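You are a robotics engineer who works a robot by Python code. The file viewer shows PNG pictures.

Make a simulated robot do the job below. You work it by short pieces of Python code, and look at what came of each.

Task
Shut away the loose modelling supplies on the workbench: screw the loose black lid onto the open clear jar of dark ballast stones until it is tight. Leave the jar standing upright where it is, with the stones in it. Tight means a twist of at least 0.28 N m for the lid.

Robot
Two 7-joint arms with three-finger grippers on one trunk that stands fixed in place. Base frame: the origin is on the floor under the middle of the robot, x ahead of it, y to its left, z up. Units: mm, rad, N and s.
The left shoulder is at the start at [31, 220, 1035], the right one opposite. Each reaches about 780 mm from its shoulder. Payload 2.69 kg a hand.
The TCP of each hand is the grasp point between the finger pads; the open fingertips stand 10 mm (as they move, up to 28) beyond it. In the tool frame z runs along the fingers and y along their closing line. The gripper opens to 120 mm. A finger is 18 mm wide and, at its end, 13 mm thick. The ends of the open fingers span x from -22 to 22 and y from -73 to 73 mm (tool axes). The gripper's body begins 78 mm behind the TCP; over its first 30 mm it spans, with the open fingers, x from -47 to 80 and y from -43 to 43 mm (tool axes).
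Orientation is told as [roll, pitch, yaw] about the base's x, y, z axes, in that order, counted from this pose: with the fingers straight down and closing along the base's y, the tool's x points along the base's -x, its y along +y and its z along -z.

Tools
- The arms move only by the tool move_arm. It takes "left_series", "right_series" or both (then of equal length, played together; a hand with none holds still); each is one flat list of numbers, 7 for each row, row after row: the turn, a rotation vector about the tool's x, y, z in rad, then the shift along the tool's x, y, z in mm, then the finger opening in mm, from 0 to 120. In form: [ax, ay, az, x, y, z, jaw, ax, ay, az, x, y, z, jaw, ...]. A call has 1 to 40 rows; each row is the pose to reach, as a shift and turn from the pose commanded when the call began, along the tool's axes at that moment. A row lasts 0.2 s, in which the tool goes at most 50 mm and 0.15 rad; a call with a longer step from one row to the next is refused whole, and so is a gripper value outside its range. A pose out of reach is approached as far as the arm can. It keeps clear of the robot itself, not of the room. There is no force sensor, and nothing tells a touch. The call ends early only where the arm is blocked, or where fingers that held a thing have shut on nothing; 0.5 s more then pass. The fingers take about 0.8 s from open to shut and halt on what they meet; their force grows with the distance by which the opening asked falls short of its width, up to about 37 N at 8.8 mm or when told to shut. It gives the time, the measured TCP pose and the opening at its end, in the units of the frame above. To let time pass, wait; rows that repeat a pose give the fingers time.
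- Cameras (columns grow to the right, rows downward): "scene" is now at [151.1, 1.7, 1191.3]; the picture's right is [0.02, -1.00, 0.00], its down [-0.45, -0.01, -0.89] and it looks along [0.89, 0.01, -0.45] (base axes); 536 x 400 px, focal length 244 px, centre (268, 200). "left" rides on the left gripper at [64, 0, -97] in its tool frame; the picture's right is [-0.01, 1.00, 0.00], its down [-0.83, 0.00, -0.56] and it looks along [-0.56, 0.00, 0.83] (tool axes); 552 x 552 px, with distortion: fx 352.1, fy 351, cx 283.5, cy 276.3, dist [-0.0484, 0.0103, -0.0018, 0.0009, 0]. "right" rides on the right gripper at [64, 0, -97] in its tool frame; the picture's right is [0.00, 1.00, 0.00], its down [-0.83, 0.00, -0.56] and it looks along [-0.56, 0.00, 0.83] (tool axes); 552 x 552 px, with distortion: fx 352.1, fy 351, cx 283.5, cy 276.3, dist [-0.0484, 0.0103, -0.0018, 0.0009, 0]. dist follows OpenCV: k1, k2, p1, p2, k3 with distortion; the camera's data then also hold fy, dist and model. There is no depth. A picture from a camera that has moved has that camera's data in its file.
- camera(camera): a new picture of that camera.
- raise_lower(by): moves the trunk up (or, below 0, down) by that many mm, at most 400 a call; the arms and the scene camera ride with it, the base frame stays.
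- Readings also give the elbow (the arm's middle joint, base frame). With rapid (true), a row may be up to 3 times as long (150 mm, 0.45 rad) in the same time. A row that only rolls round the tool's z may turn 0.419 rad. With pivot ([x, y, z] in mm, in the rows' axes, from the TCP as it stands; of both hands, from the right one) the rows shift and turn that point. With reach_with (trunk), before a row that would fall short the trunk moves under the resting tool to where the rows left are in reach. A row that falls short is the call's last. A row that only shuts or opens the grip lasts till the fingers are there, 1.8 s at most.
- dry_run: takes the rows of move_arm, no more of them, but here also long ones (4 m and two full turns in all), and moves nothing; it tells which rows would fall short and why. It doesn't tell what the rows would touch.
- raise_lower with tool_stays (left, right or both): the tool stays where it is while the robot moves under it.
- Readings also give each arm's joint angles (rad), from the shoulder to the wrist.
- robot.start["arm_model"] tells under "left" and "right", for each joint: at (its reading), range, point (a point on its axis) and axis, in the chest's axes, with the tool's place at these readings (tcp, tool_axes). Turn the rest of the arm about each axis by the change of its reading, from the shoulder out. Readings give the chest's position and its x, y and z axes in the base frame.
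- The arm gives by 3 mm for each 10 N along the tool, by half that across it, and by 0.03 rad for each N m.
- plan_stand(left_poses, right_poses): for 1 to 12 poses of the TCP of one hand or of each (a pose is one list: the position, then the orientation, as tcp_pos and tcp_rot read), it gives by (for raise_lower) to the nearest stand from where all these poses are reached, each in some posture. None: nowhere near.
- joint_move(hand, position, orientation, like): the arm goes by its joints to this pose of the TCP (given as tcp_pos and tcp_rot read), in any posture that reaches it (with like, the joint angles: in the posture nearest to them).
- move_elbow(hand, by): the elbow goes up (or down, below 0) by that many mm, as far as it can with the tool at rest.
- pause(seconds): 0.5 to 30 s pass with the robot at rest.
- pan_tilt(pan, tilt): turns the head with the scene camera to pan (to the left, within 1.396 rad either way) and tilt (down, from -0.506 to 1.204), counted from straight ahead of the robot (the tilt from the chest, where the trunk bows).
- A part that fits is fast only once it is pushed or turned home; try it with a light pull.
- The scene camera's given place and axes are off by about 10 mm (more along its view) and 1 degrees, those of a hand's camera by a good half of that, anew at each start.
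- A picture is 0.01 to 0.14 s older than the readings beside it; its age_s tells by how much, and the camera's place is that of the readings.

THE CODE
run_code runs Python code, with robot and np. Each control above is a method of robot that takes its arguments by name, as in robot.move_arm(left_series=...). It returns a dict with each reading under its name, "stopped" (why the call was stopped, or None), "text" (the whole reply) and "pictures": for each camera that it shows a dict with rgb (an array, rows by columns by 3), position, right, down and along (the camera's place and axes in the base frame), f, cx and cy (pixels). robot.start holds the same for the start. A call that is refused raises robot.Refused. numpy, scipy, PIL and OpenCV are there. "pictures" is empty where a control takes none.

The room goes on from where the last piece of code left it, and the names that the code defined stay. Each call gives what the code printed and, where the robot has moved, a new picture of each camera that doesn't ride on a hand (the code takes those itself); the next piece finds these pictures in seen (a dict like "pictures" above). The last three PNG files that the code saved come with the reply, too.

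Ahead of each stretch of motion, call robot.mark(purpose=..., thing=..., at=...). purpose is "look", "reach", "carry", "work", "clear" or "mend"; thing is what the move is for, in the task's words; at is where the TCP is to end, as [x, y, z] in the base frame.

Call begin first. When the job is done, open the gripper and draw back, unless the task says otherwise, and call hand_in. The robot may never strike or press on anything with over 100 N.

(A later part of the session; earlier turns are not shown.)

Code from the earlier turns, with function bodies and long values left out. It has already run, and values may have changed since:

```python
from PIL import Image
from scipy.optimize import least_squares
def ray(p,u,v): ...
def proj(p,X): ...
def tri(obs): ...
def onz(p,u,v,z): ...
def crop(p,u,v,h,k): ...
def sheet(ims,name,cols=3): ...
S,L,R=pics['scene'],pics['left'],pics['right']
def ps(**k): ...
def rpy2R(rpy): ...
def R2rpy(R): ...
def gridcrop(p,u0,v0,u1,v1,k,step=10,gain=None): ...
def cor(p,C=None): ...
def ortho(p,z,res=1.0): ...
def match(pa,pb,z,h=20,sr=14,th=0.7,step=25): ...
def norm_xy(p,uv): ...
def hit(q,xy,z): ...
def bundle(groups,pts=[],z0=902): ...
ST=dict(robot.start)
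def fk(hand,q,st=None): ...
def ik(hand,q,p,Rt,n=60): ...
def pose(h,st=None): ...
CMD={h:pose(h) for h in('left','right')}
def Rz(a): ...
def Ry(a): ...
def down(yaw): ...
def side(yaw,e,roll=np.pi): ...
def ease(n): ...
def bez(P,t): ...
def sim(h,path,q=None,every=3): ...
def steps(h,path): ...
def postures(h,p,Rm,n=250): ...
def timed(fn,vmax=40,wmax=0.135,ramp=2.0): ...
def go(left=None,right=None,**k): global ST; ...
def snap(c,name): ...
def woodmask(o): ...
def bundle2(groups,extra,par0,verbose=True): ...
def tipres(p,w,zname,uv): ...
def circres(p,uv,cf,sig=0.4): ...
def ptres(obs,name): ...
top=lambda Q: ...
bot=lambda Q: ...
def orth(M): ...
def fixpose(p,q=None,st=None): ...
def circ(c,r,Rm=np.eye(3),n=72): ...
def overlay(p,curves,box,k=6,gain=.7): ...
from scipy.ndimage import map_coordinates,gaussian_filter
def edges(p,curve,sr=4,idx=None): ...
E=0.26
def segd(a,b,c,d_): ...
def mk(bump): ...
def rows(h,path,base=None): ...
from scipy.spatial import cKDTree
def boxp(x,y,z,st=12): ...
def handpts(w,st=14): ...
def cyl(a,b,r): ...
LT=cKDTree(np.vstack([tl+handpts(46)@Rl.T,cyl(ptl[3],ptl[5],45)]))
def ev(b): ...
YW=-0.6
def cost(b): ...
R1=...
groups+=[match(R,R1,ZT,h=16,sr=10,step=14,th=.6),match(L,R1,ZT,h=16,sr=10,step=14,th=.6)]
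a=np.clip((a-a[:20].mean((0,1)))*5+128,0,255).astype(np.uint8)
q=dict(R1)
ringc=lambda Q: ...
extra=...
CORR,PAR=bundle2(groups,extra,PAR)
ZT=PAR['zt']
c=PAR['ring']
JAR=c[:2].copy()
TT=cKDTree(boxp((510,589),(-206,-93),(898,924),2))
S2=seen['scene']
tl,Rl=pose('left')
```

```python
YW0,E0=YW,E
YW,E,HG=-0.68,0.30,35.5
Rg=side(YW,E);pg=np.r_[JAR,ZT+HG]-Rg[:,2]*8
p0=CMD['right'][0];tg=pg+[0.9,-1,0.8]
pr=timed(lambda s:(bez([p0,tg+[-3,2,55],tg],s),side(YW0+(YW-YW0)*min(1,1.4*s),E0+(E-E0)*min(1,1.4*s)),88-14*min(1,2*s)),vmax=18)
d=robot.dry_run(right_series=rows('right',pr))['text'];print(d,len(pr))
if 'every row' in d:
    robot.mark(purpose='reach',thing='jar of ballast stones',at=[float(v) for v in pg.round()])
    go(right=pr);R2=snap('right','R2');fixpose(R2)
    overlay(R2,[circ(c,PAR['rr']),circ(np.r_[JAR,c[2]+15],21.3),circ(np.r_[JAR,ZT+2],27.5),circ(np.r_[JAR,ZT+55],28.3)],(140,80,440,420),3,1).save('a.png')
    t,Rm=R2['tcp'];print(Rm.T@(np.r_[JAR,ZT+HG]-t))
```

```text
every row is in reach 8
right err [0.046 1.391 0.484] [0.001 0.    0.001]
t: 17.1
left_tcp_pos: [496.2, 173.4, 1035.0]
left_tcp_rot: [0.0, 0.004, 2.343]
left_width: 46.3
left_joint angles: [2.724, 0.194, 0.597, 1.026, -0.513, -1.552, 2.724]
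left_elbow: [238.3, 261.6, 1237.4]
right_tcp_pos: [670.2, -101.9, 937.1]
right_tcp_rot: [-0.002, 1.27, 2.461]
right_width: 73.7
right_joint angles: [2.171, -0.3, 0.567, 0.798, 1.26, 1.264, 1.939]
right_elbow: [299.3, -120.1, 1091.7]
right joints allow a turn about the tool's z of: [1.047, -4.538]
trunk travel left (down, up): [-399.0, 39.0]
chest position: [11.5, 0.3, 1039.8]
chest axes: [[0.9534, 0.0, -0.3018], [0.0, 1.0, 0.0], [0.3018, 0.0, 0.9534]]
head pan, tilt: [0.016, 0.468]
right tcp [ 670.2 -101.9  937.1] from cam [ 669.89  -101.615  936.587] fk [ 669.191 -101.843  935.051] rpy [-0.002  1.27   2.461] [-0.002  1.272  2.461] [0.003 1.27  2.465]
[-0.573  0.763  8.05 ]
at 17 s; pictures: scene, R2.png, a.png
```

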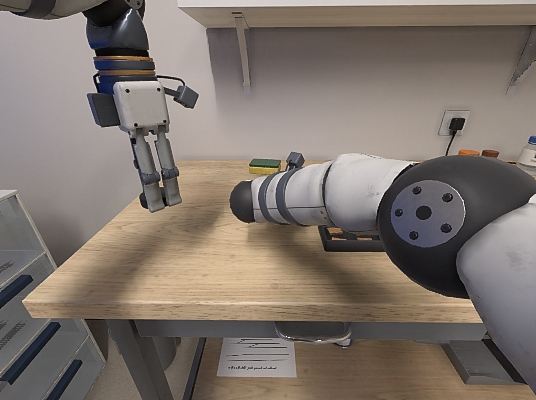

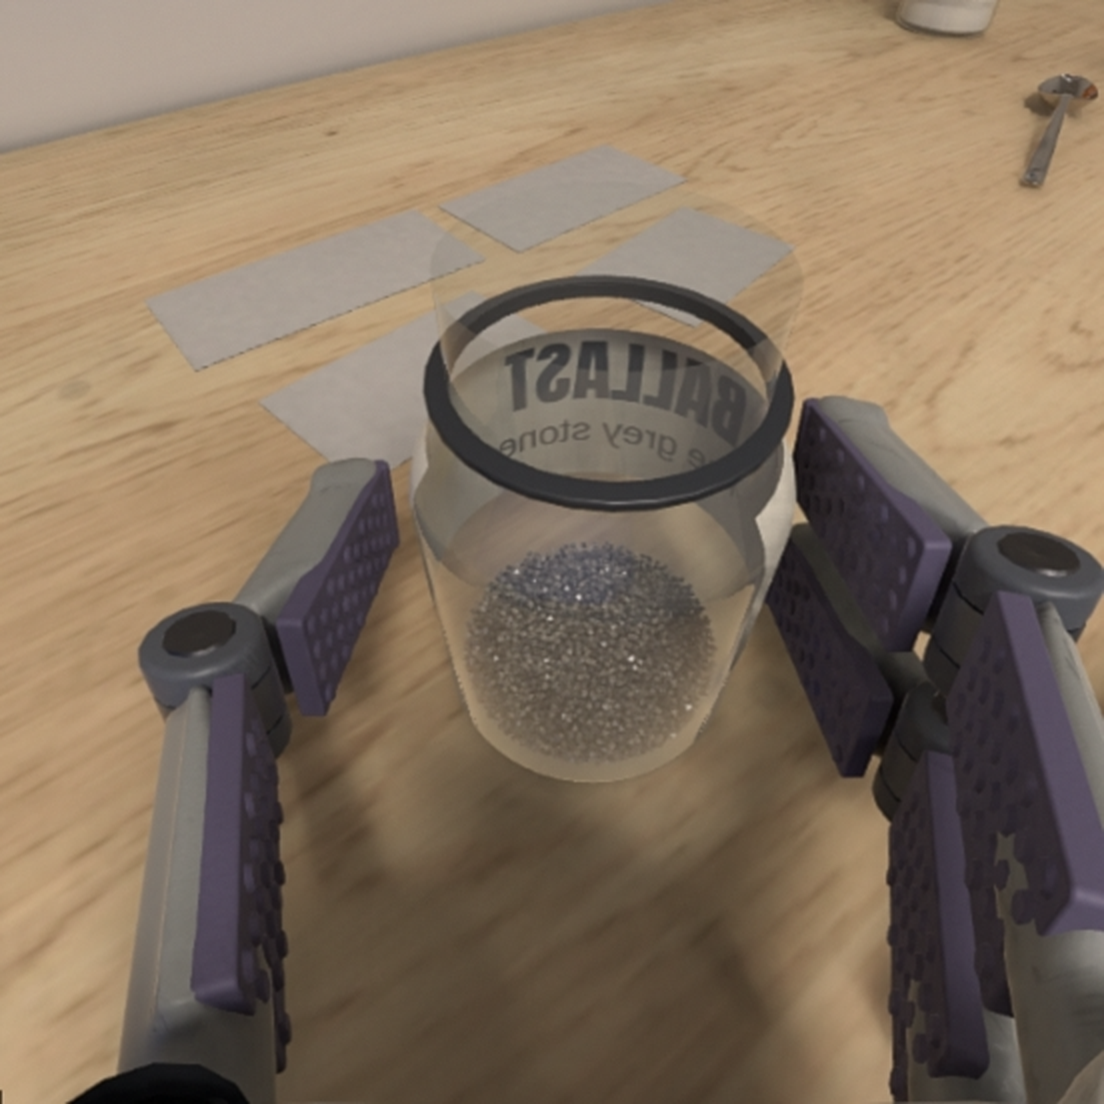

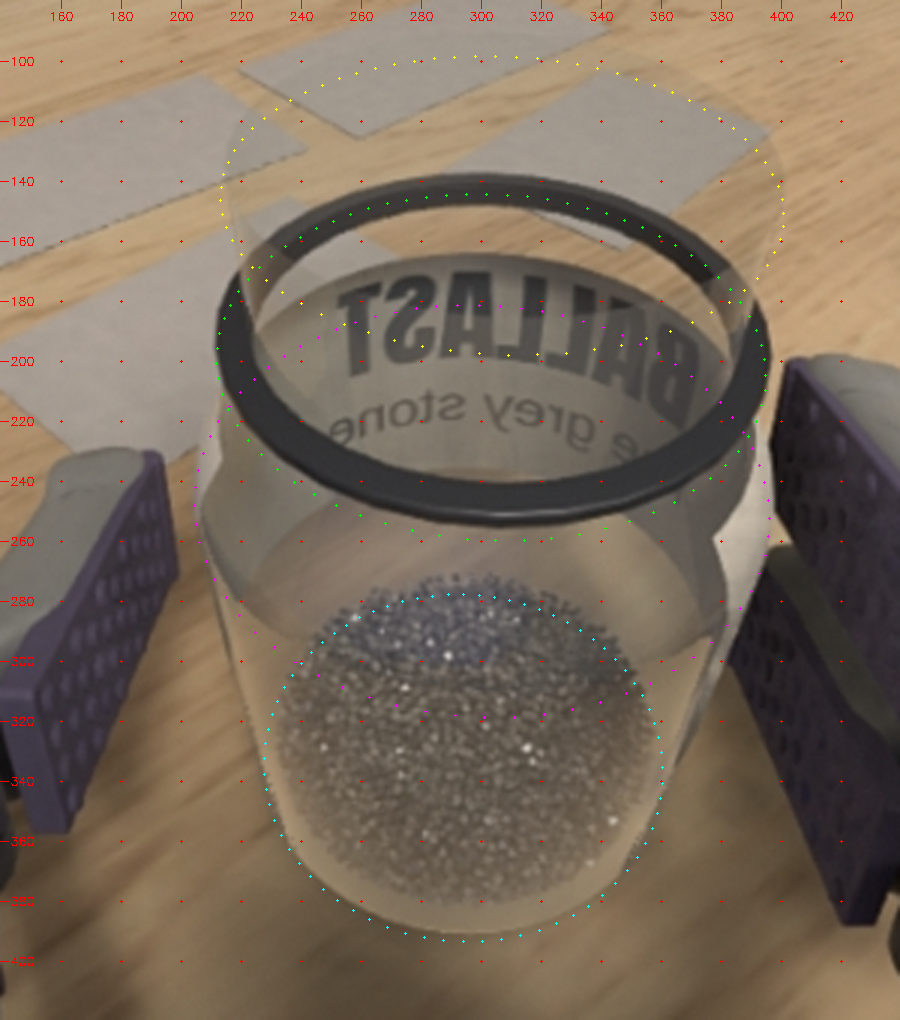

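```python
p0,Rm=CMD['right'];p1=p0+Rm@[0,0.9,0]
robot.mark(purpose='reach',thing='jar of ballast stones',at=[float(v) for v in pg.round()])
go(right=[(p1,Rm,62),(p1,Rm,43)]);R3=snap('right','R3');fixpose(R3)
GRASP=(p1.copy(),Rm.copy());GRASPM=R3['tcp']
Image.fromarray(np.dstack([R2['rgb'][...,1],R3['rgb'][...,1],R3['rgb'][...,1]])).resize((1104,1104)).save('a.png')
```

```text
right err [-0.588  1.991 -1.516] [0.001 0.    0.001]
t: 18.2
left_tcp_pos: [496.2, 173.3, 1034.9]
left_tcp_rot: [0.0, 0.004, 2.343]
left_width: 46.3
left_joint angles: [2.724, 0.194, 0.597, 1.026, -0.513, -1.55, 2.724]
left_elbow: [238.3, 261.6, 1237.4]
right_tcp_pos: [669.0, -102.0, 935.1]
right_tcp_rot: [-0.002, 1.27, 2.461]
right_width: 53.6
right_joint angles: [2.171, -0.298, 0.565, 0.803, 1.258, 1.262, 1.944]
right_elbow: [300.8, -121.0, 1092.3]
right joints allow a turn about the tool's z of: [1.047, -4.538]
trunk travel left (down, up): [-399.0, 39.0]
chest position: [11.5, 0.3, 1039.8]
chest axes: [[0.9534, 0.0, -0.3018], [0.0, 1.0, 0.0], [0.3018, 0.0, 0.9534]]
head pan, tilt: [0.016, 0.468]
right tcp [ 669.  -102.   935.1] from cam [ 669.706 -102.669  936.174] fk [ 669.281 -102.638  933.976] rpy [-0.002  1.27   2.461] [-0.001  1.271  2.463] [0.002 1.271 2.465]
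at 18 s; pictures: scene, R3.png, a.png
```

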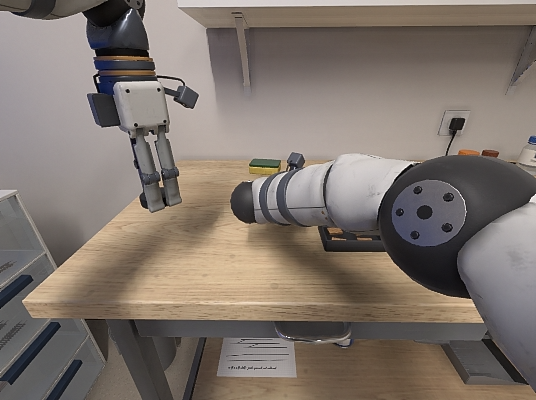

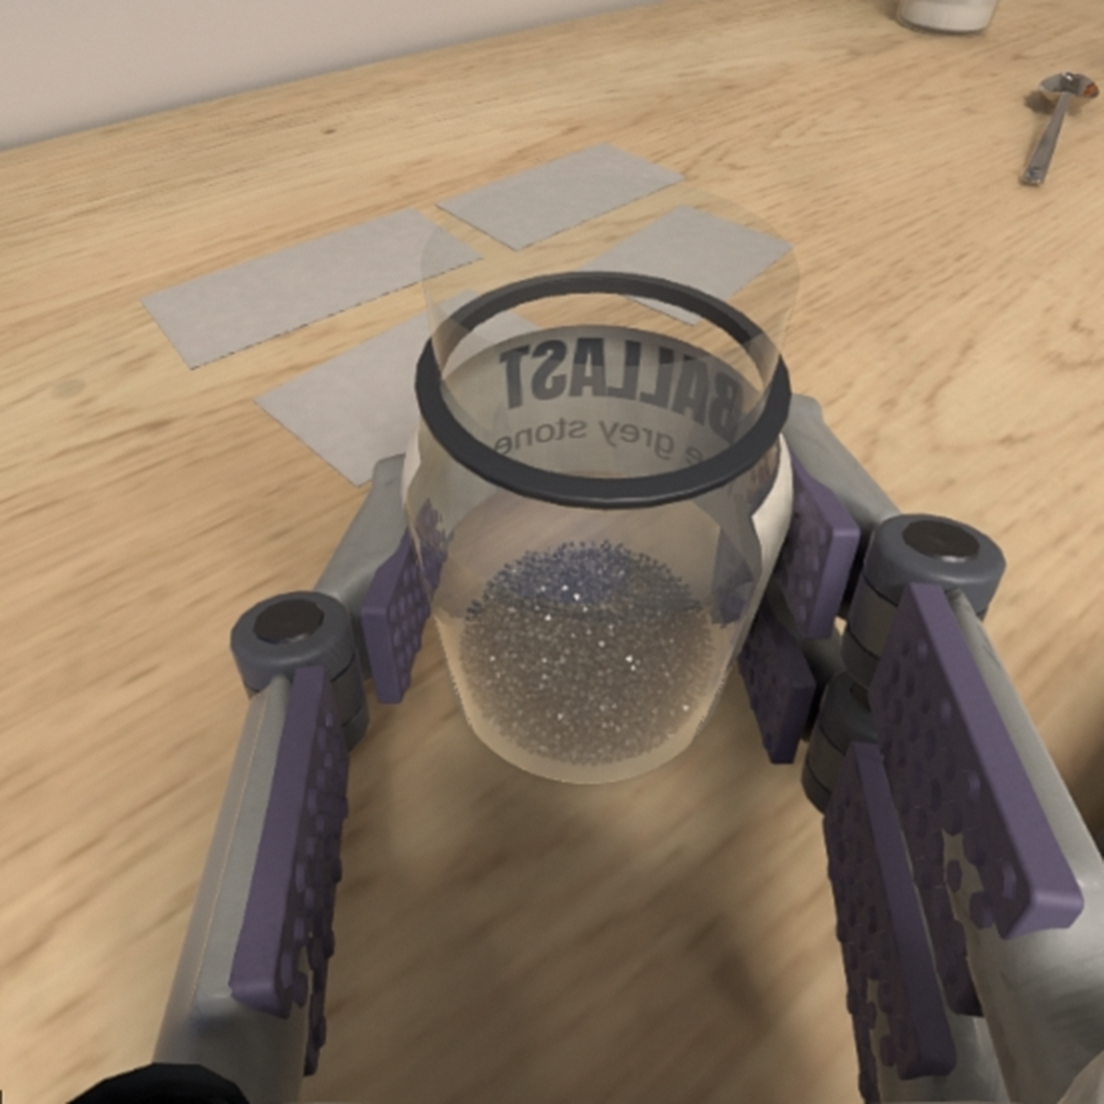

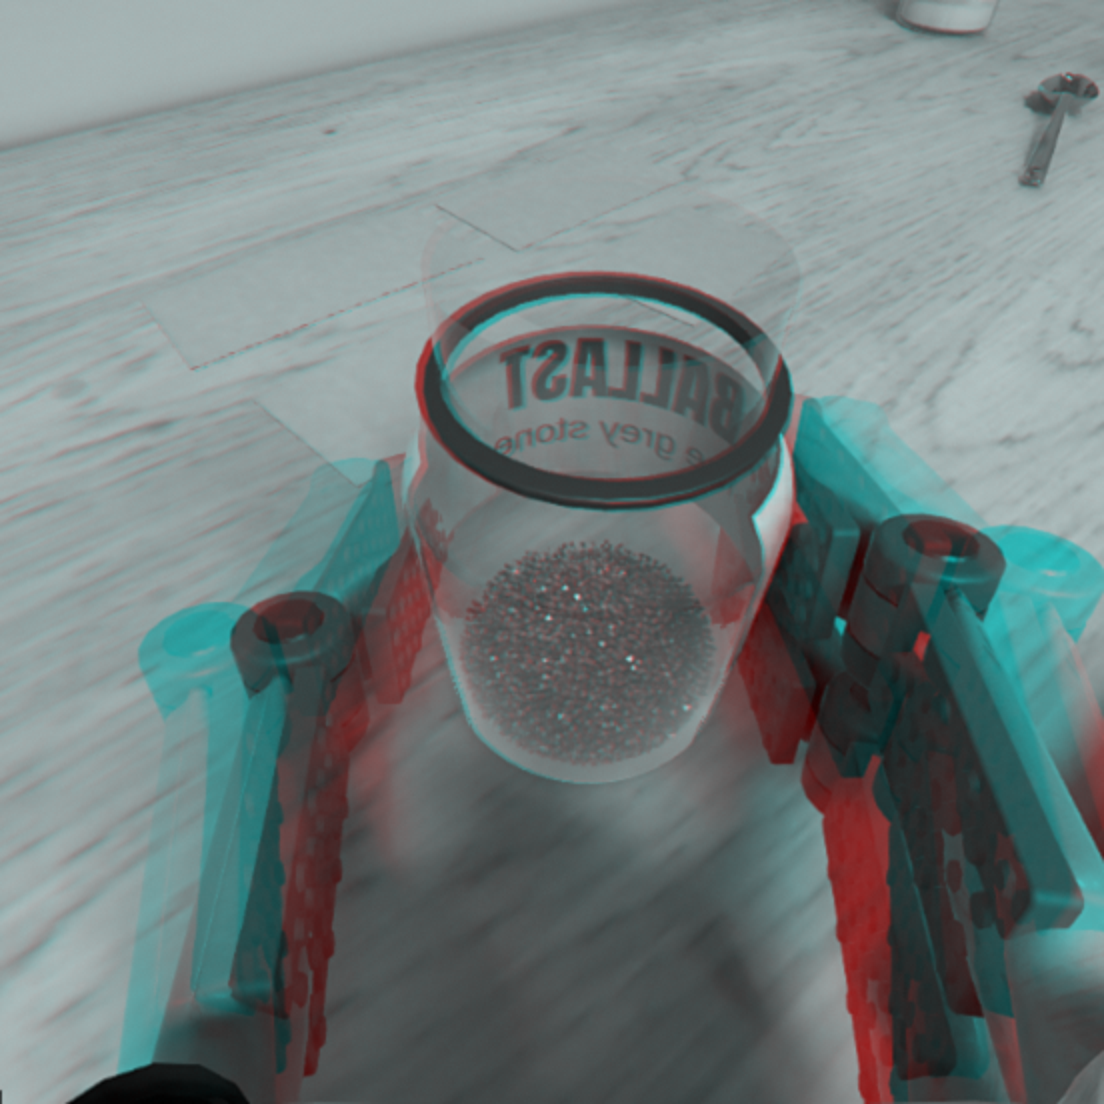

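```python
JT0=GRASP[1].T@(np.r_[JAR,ZT]-GRASP[0])   # jar base in the commanded tool frame
print(JT0)
def rpose(base,yaw): 
    Rm=side(yaw,E);return np.array(base,float)-Rm@JT0,Rm
for W,yh in(((480,50),0.35),((470,30),0.3),((490,70),0.4),((480,50),0.6)):
    B=[np.r_[JAR,ZT],np.r_[JAR+[-15,15],ZT+60],np.r_[np.array(W)+[30,0],ZT+60],np.r_[W,ZT]]
    pr=timed(lambda s:(*rpose(bez(B,s),YW+(yh-YW)*(s*s*(3-2*s))),43),vmax=28,wmax=.13)
    q=np.array(ST['right_joint angles'])
    for p_,Rm,w in pr: q,e=ik('right',q,p_,Rm)
    ql,e=ik('left',ST['left_joint angles'],np.r_[W,1030.],down(2.35))
    lp=[(*CMD['left'],34)]*len(pr)+[(np.r_[W,1032.],down(2.35),34)]+[(np.r_[W,1002.],down(2.35-0.56*i),34) for i in range(11)]
    rp=pr+[pr[-1]]*12
    HPp=handpts(54,6)
    print(W,yh,len(pr),q,ql,robot.dry_run(left_series=rows('left',lp),right_series=rows('right',rp))['text'])
    print('  tray',min(TT.query(p_+HPp@Rm.T)[0].min() for p_,Rm,w in pr),'left',min(LT.query(p_+HPp@Rm.T)[0].min() for p_,Rm,w in pr))
RT=cKDTree(pr[-1][0]+HPp@pr[-1][1].T)
for w_ in(46,64): print([round(RT.query(p_+handpts(w_,6)@Rm.T)[0].min()) for p_,Rm,w in lp[-11:]])
```

```text
[-35.071  -1.112  17.458]
(480, 50) 0.35 12 [ 2.666 -0.082  0.745  2.157  0.408  1.122  2.578] [ 2.682 -0.06   0.686  0.917 -0.418 -1.56   2.918] every row is in reach
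  tray 14.559211326395785 left 44.870870875836424
(470, 30) 0.3 12 [ 2.694 -0.076  0.738  2.227  0.445  1.182  2.611] [ 2.745 -0.16   0.538  0.933 -0.229 -1.523  2.876] every row is in reach
  tray 14.477989123915554 left 45.411033305378
(490, 70) 0.4 13 [ 2.633 -0.086  0.754  2.082  0.373  1.059  2.542] [ 2.664 -0.03   0.669  0.891 -0.435 -1.574  2.874] every row is in reach
  tray 14.113429571393405 left 44.68992786994297
(480, 50) 0.6 13 [2.595 0.142 0.702 2.18  0.034 0.935 2.509] [ 2.682 -0.06   0.686  0.917 -0.418 -1.56   2.918] every row is in reach
  tray 14.6059290075515 left 46.915158310263045
[5, 12, 17, 14, 8, 5, 14, 18, 13, 8, 5]
[4, 13, 17, 15, 8, 4, 14, 17, 15, 9, 4]
at 18 s; pictures: scene
```

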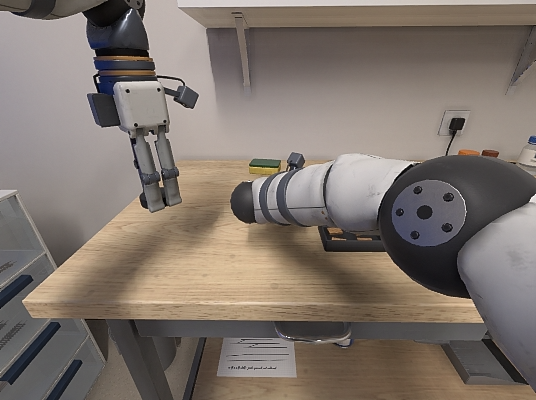

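```python
W=np.array([480.,50]);yh=0.45
B=[np.r_[JAR,ZT],np.r_[JAR+[-12,12],ZT+55],np.r_[W+[25,-5],ZT+55],np.r_[W,ZT-0.3]]
pr=timed(lambda s:(*rpose(bez(B,s),YW+(yh-YW)*(s*s*(3-2*s))),43),vmax=26,wmax=.12,ramp=3)
d=robot.dry_run(right_series=rows('right',pr))['text'];print(d,len(pr))
if 'every row' in d:
    robot.mark(purpose='carry',thing='jar of ballast stones',at=[float(v) for v in pr[-1][0].round()])
    go(right=pr);R4=snap('right','R4');fixpose(R4)
    Image.fromarray(np.dstack([R3['rgb'][...,1],R4['rgb'][...,1],R4['rgb'][...,1]])).resize((1104,1104)).save('a.png')
```

```text
every row is in reach 14
right err [ 0.102  0.347 -0.616] [0.002 0.001 0.003]
t: 21.5
left_tcp_pos: [496.3, 173.3, 1034.9]
left_tcp_rot: [0.0, 0.004, 2.343]
left_width: 46.3
left_joint angles: [2.721, 0.194, 0.597, 1.026, -0.513, -1.548, 2.724]
left_elbow: [239.7, 260.6, 1237.5]
right_tcp_pos: [474.9, 46.6, 935.7]
right_tcp_rot: [-0.006, 1.271, -2.694]
right_width: 53.6
right_joint angles: [2.59, 0.042, 0.757, 2.175, 0.257, 1.082, 2.487]
right_elbow: [261.0, -215.1, 1211.9]
right joints allow a turn about the tool's z of: [2.793, -6.109]
trunk travel left (down, up): [-399.0, 39.0]
chest position: [11.0, -0.1, 1042.2]
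chest axes: [[0.9542, 0.0, -0.2991], [0.0, 1.0, 0.0], [0.2991, 0.0, 0.9542]]
head pan, tilt: [0.016, 0.468]
right tcp [474.9  46.6 935.7] from cam [473.627  47.685 936.204] fk [473.946  46.922 936.241] rpy [-0.006  1.271 -2.694] [ 0.001  1.272 -2.689] [ 0.001  1.269 -2.69 ]
at 22 s; pictures: scene, R4.png, a.png
```

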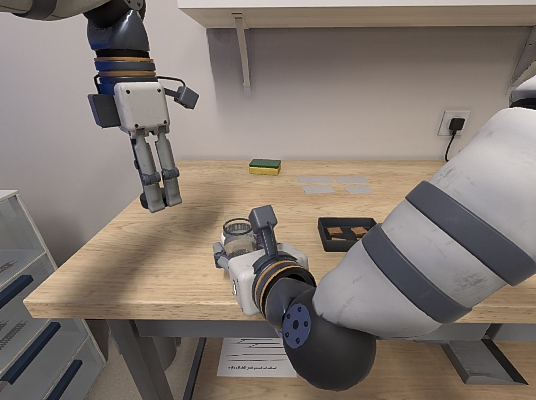

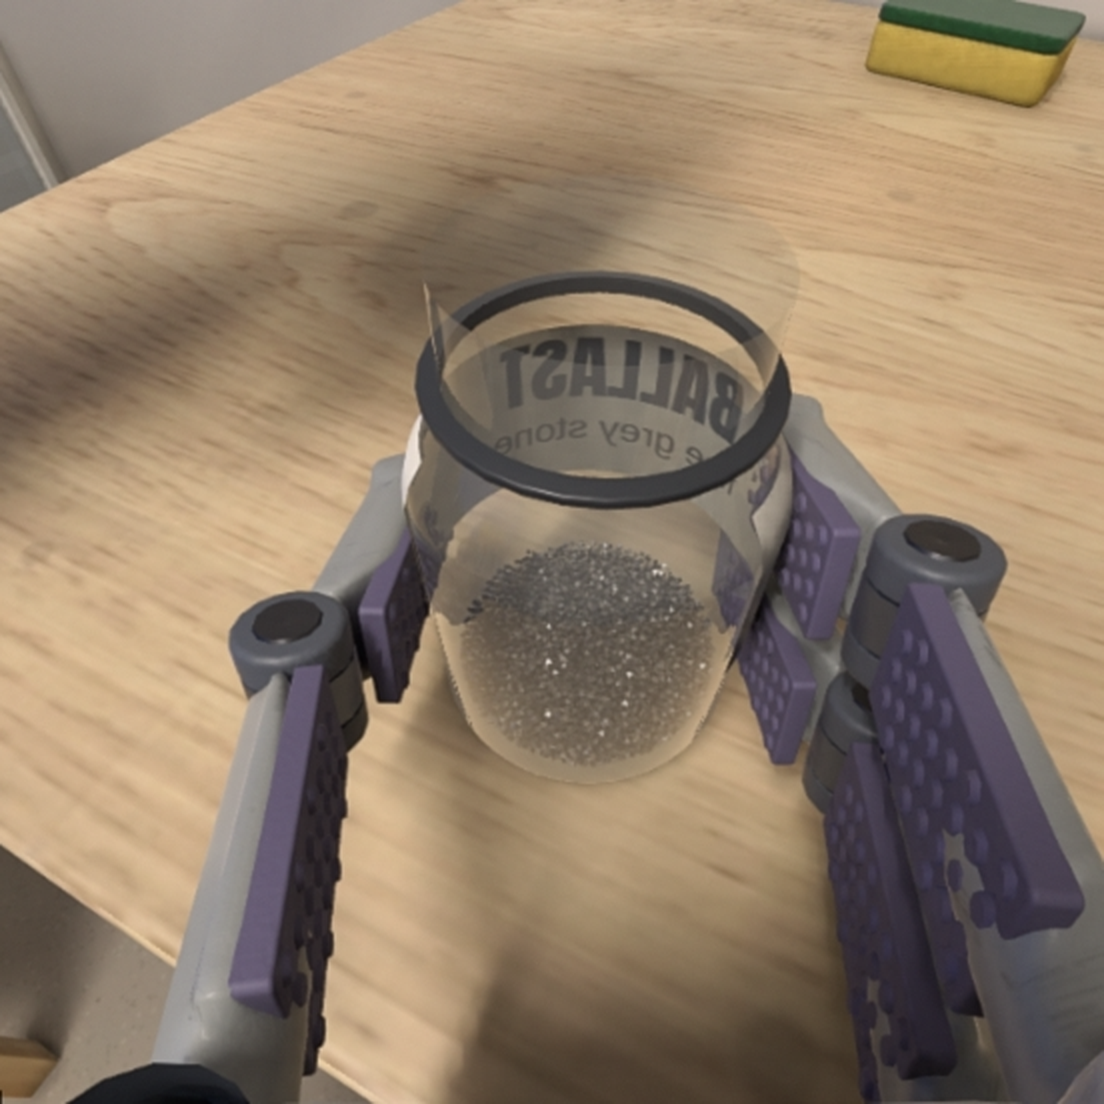

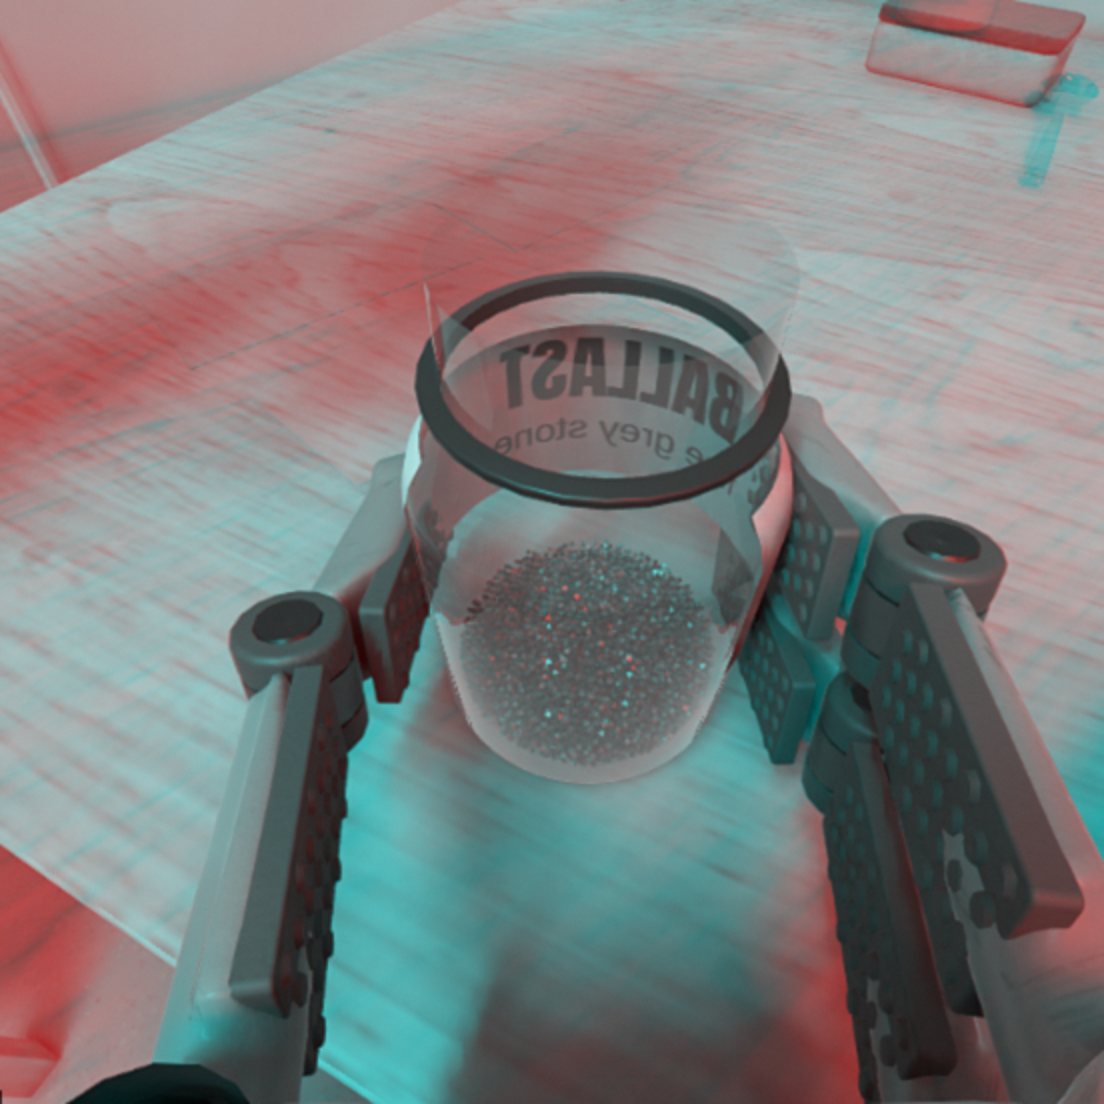

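```python
def ringedges(p,c0,r,far=(-70,70),near=(110,250),sr=7):
    a=np.degrees(np.linspace(0,2*np.pi,72,endpoint=False));d=c0[:2]-cor(p)['position'][:2];rel=(a-np.degrees(np.arctan2(d[1],d[0]))+90)%360-90
    out=[]
    g=gaussian_filter(p['rgb'].astype(float).mean(2),.5)
    for rng_,dz in((far,1),(near,-1.2)):
        uv=proj(cor(p),circ(c0+[0,0,dz],r));t=np.roll(uv,-1,0)-np.roll(uv,1,0);nn=np.c_[t[:,1],-t[:,0]];nn/=np.linalg.norm(nn,axis=1)[:,None]
        nn*=np.sign(((uv-uv.mean(0))*nn).sum(1))[:,None];s=np.arange(-sr,sr,.1);o=[]
        for i in np.where((rel>rng_[0])&(rel<rng_[1]))[0]:
            q=uv[i]+s[:,None]*nn[i];o.append(q[np.gradient(map_coordinates(g,[q[:,1],q[:,0]],order=3)).argmax()])
        out.append(np.array(o))
    return out
c=PAR['ring']+[0,0,1.5]
E1=ringedges(R1,c,23.3,(-88,88),(92,268),sr=3);E2=ringedges(R2,c,23.3,(-88,88),(92,268));E4=ringedges(R4,np.r_[W,c[2]],23.3,(-88,88),(92,268))
def rres(p,Ed,x,y,z,r,h):
    o=[]
    for uv,dz in zip(Ed,(h,-h)):
        H=hit(cor(p),norm_xy(p,uv),z+dz);o.append(np.hypot(H[:,0]-x,H[:,1]-y)-r)
    return np.concatenate(o)
s=least_squares(lambda v:np.r_[rres(R1,E1,*v),rres(R2,E2,*v)],[*c,23.3,1.2],loss='soft_l1',f_scale=.2);print(s.x,s.fun.std());RR,RH=s.x[3:]
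s=least_squares(lambda v:rres(R4,E4,*v,RR,RH),[*W,c[2]],loss='soft_l1',f_scale=.2);print(s.x,s.fun.std());C4=s.x
RINGT=R4['tcp'][1].T@(C4-R4['tcp'][0])
overlay(R4,[circ(C4+[0,0,RH],RR),circ(C4+[0,0,14.5],21),circ(np.r_[C4[:2],ZT+2.5],27.3)],(180,70,430,410),4,1).save('a.png')
```

```text
[ 673.818 -105.981  972.967   23.351    0.276] 0.19302783221425465
[479.311  49.527 973.215] 0.7531750050331705
at 22 s; pictures: a.png
```

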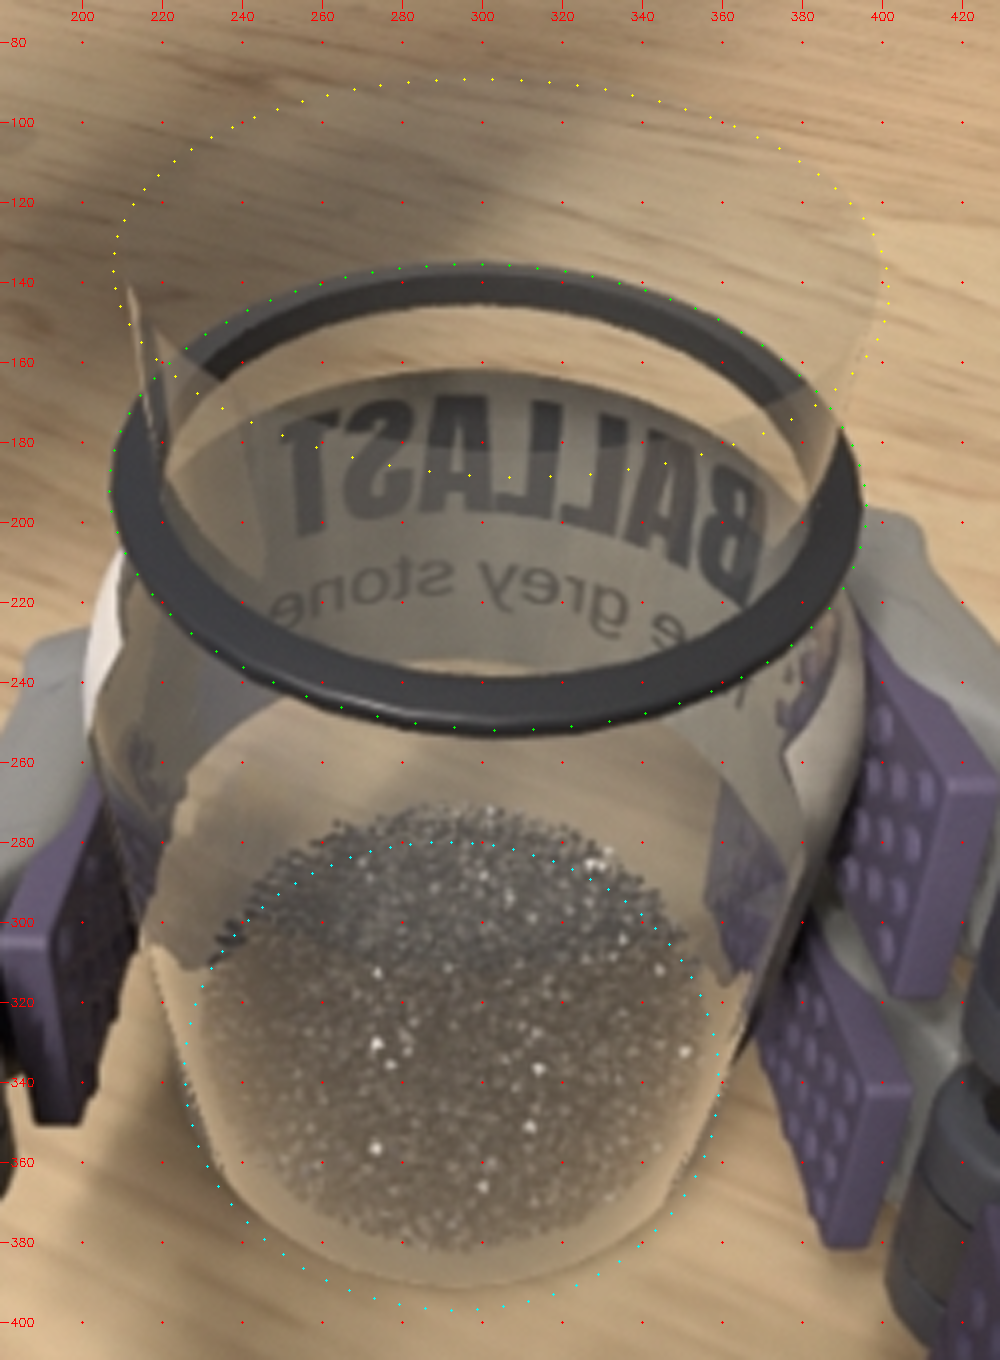

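```python
p0=CMD['left'][0];tg=np.array([479.7,52,1025.5]);YL=2.3
pl=timed(lambda s:(bez([p0,[481,62,1040],tg],s),down(2.35+(YL-2.35)*s),34),vmax=24,ramp=2.5)
d=robot.dry_run(left_series=rows('left',pl))['text'];print(d,len(pl))
if 'every row' in d:
    robot.mark(purpose='carry',thing='black lid',at=[479.5,50,1025.5])
    go(left=pl);R5=snap('right','R5');fixpose(R5);L5=snap('left','L5');fixpose(L5)
```

```text
every row is in reach 8
left err [ 1.3 -1.5 -0.2] [-0.004  0.    -0.003]
t: 23.6
left_tcp_pos: [481.0, 50.5, 1025.3]
left_tcp_rot: [0.003, 0.003, 2.297]
left_width: 46.3
left_joint angles: [2.674, -0.037, 0.719, 0.949, -0.456, -1.545, 2.89]
left_elbow: [247.5, 191.5, 1227.4]
right_tcp_pos: [475.0, 46.4, 935.5]
right_tcp_rot: [-0.006, 1.271, -2.694]
right_width: 53.6
right_joint angles: [2.606, 0.031, 0.749, 2.176, 0.258, 1.077, 2.506]
right_elbow: [263.9, -210.1, 1212.0]
left joints allow a turn about the tool's z of: [6.109, -0.524]
trunk travel left (down, up): [-399.0, 39.0]
chest position: [11.8, 0.5, 1041.5]
chest axes: [[0.9535, 0.0, -0.3013], [0.0, 1.0, 0.0001], [0.3013, -0.0001, 0.9535]]
head pan, tilt: [0.016, 0.468]
right tcp [475.   46.4 935.5] from cam [473.726  47.608 936.111] fk [474.441  47.836 936.681] rpy [-0.006  1.271 -2.694] [ 0.001  1.272 -2.69 ] [-0.005  1.27  -2.694]
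left tcp [ 481.    50.5 1025.3] from cam [ 480.436   48.105 1025.358] fk [ 479.657   51.567 1026.504] rpy [0.003 0.003 2.297] [0.    0.003 2.302] [-0.   0.   2.3]
at 24 s; pictures: scene, R5.png, L5.png
```

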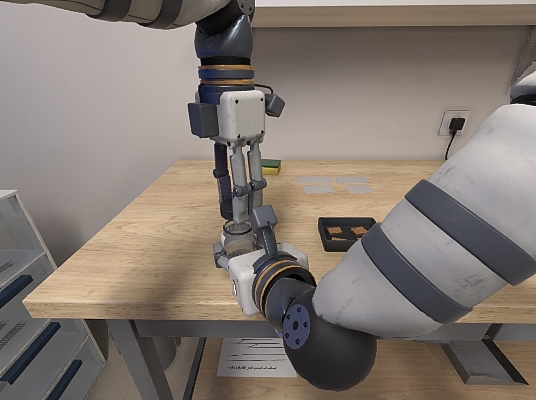

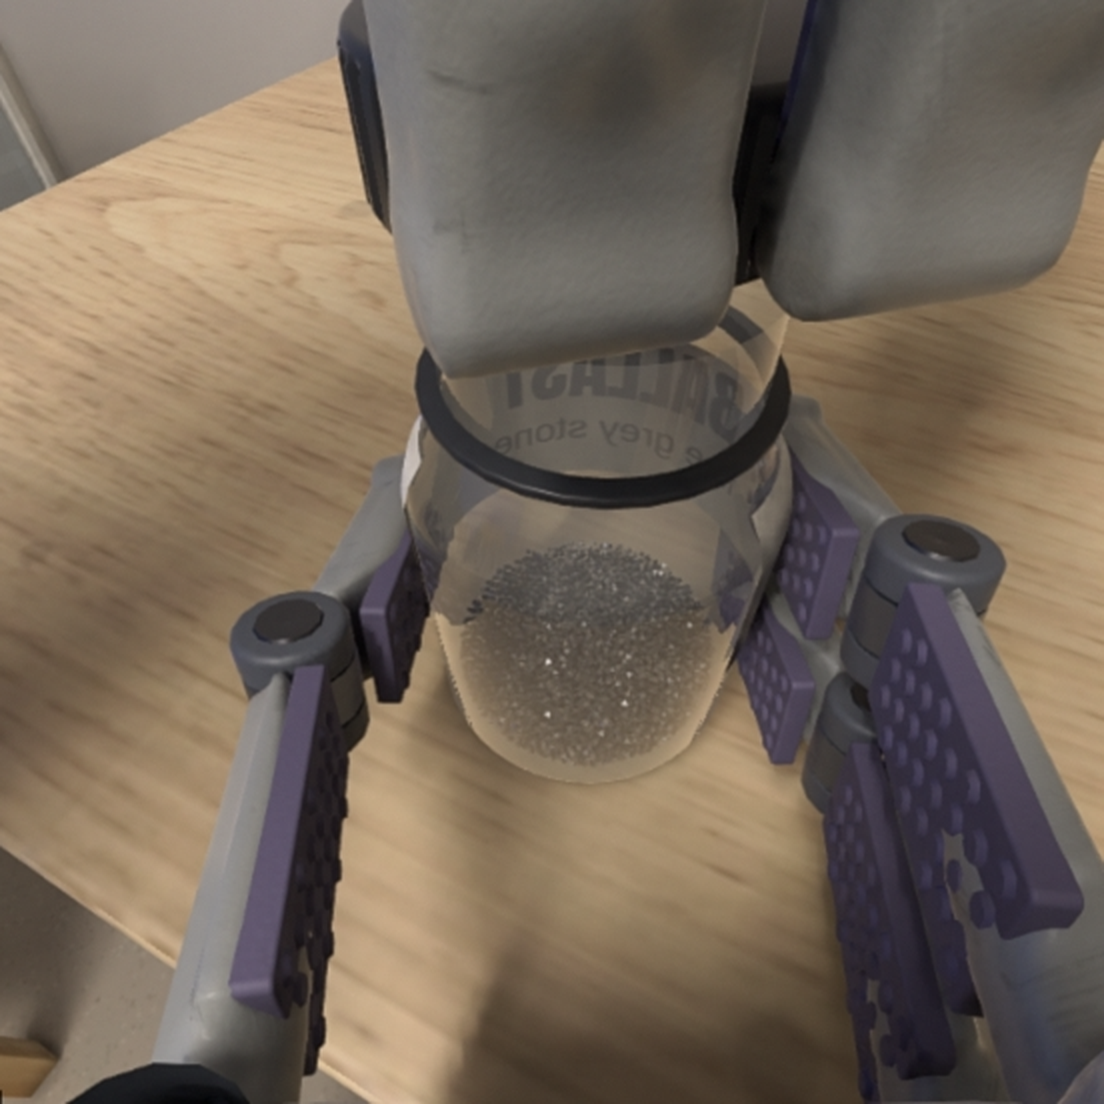

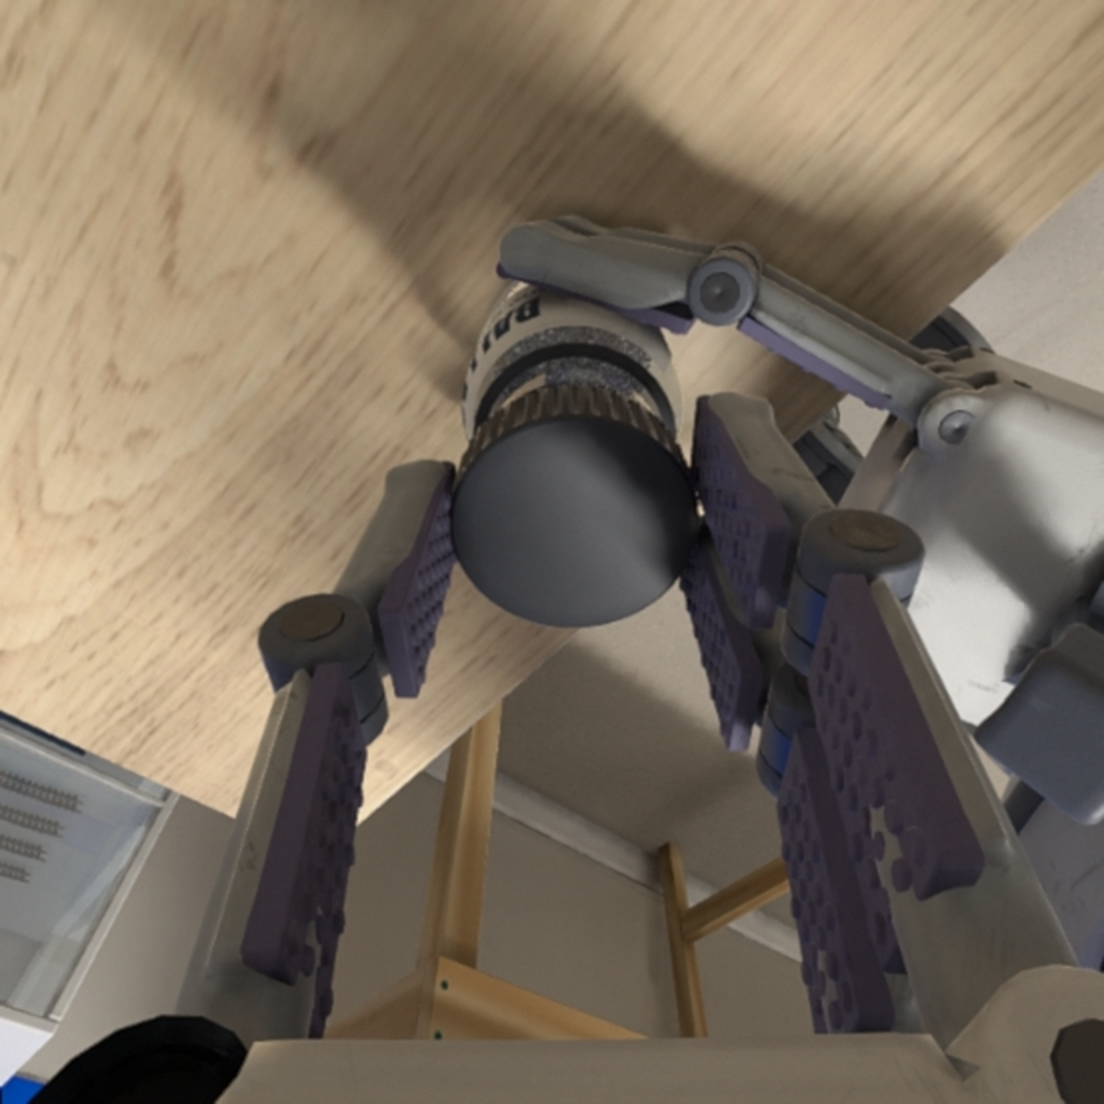

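```python
t,Rm=L5['tcp']
ed=edges(L5,circ(t+Rm@[0,0,17],23.4,Rm),3)
def f_(v):
    H=hit(cor(L5),norm_xy(L5,ed),v[2]);return np.hypot(H[:,0]-v[0],H[:,1]-v[1])-23.4
s=least_squares(f_,t+Rm@[0,0,17],loss='soft_l1',f_scale=.1);LIDT=Rm.T@(s.x-t);print('lid top in tool',LIDT,s.x)
LIDT=np.array([LIDT[0],LIDT[1],LIDT[2]])
lt=t+Rm@LIDT;lb=t+Rm@(LIDT+[0,0,14])
C5=R5['tcp'][0]+R5['tcp'][1]@RINGT;print(C5,lb)
overlay(L5,[circ(C5,RR),circ(lb,23.4,Rm),circ(lt,23.4,Rm)],(220,140,360,250),8,.8).save('a.png')
overlay(R5,[circ(C5,RR),circ(lb,23.4,Rm),circ(lt,23.4,Rm)],(150,0,450,270),4,.6).save('b.png')
```

```text
lid top in tool [ 0.378 -0.335 16.248] [ 480.953   49.79  1009.386]
[479.517  49.645 973.221] [480.961  49.755 995.387]
at 24 s; pictures: a.png, b.png
```

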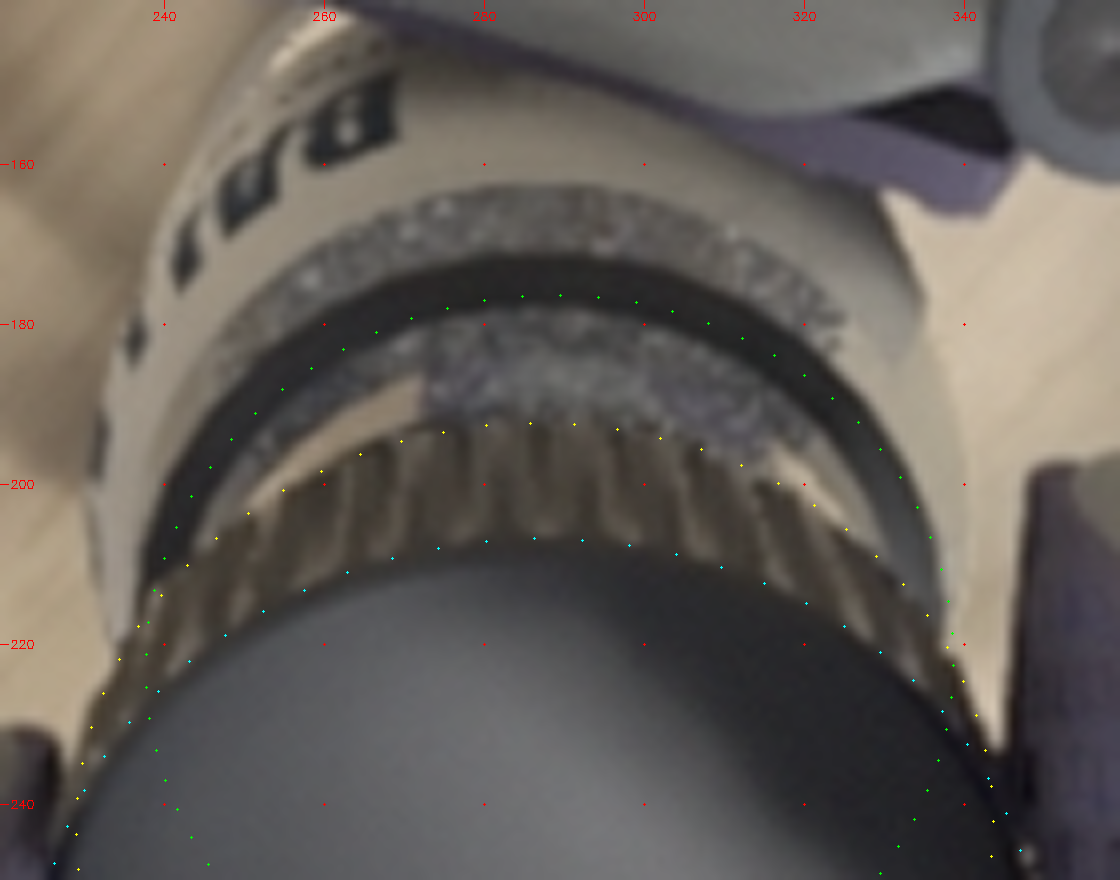

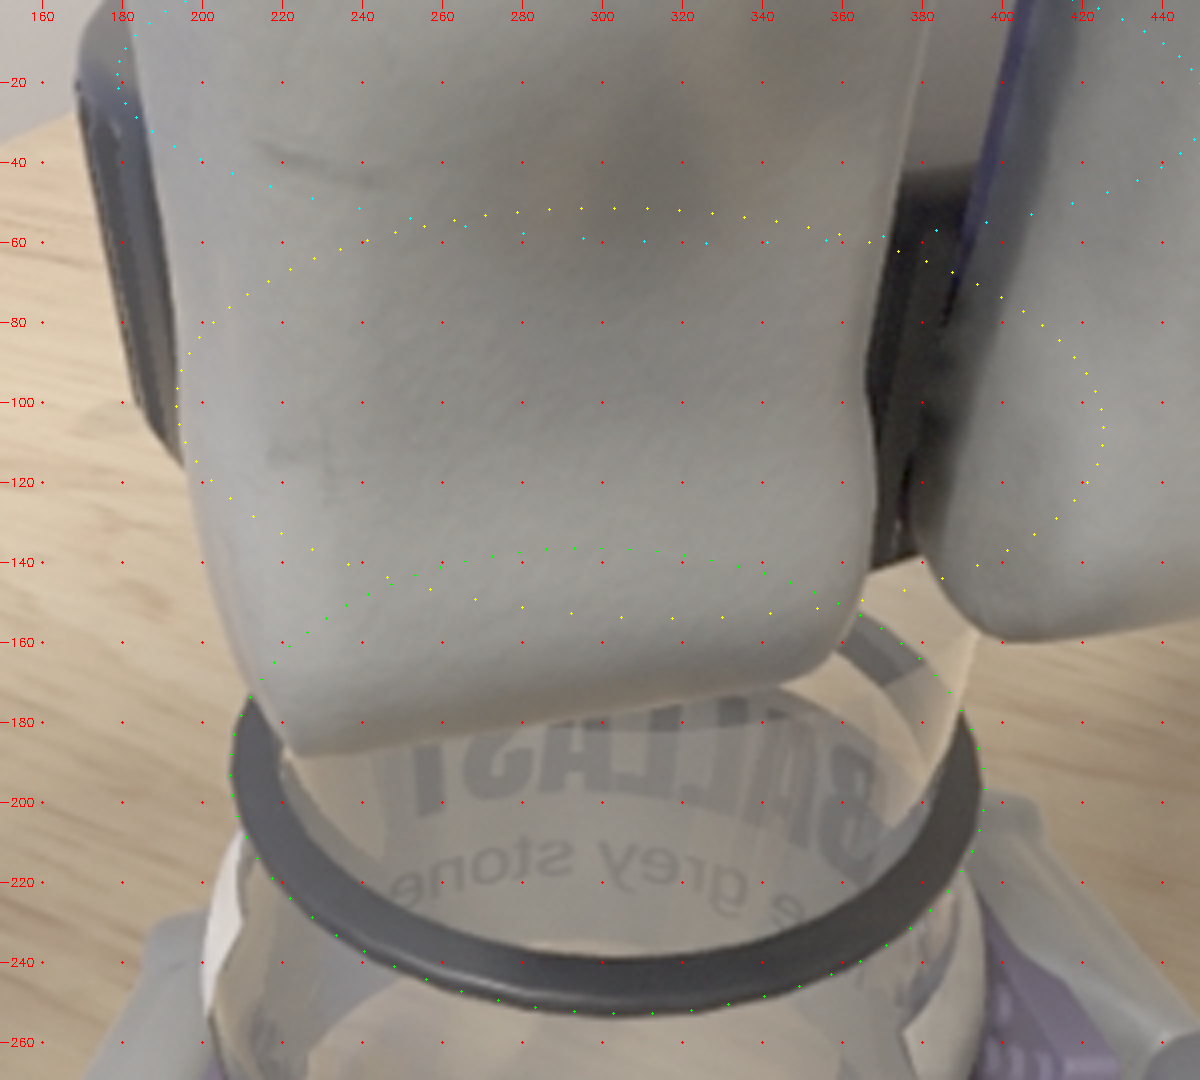

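```python
near=ringedges(L5,C5+L5['tcp'][1]@[2,0,0],RR,(0,1),(108,252),sr=3)[1];print(near[::4])
def res(v):
    d=v[:3]
    H=hit(cor(L5),norm_xy(L5,near),C5[2]-d[2]-0.2);r1=np.hypot(H[:,0]-(C5[0]-d[0]),H[:,1]-(C5[1]-d[1]))-RR
    o=[r1*0.5]
    for uv,cc in(([(183.2,99.5),(195,116),(367.5,142.7),(380,138.7)],lb+d),([(168,22),(385,50)],lt+d-[0,0,0.6])):
        H=hit(cor(R5),norm_xy(R5,uv),cc[2]);o.append(np.hypot(H[:,0]-cc[0],H[:,1]-cc[1])-23.45)
    return np.concatenate(o)
s=least_squares(res,[0,0,0.],loss='soft_l1',f_scale=.2);D=s.x;print(D,s.fun[-6:],s.fun[:-6].std())
print('lid bottom - ring centre',lb+D-C5)
overlay(L5,[circ(C5-D,RR)],(220,140,360,250),6,.8).save('a.png')
overlay(R5,[circ(C5,RR),circ(lb+D,23.45,Rm),circ(lt+D,23.45,Rm),circ(C5+[0,0,15],20.3)],(150,0,450,270),3,.6).save('b.png')
```

```text
[[247.759 188.653]
 [238.592 203.655]
 [330.98  194.567]
 [319.582 181.729]
 [303.475 173.296]
 [284.774 171.075]
 [266.251 175.089]
 [250.834 185.328]]
[-1.699  0.953  1.656] [-0.032 -0.285  0.147  0.051  0.186 -0.08 ] 0.04065167845288346
lid bottom - ring centre [-0.255  1.064 23.821]
at 24 s; pictures: a.png, b.png
```

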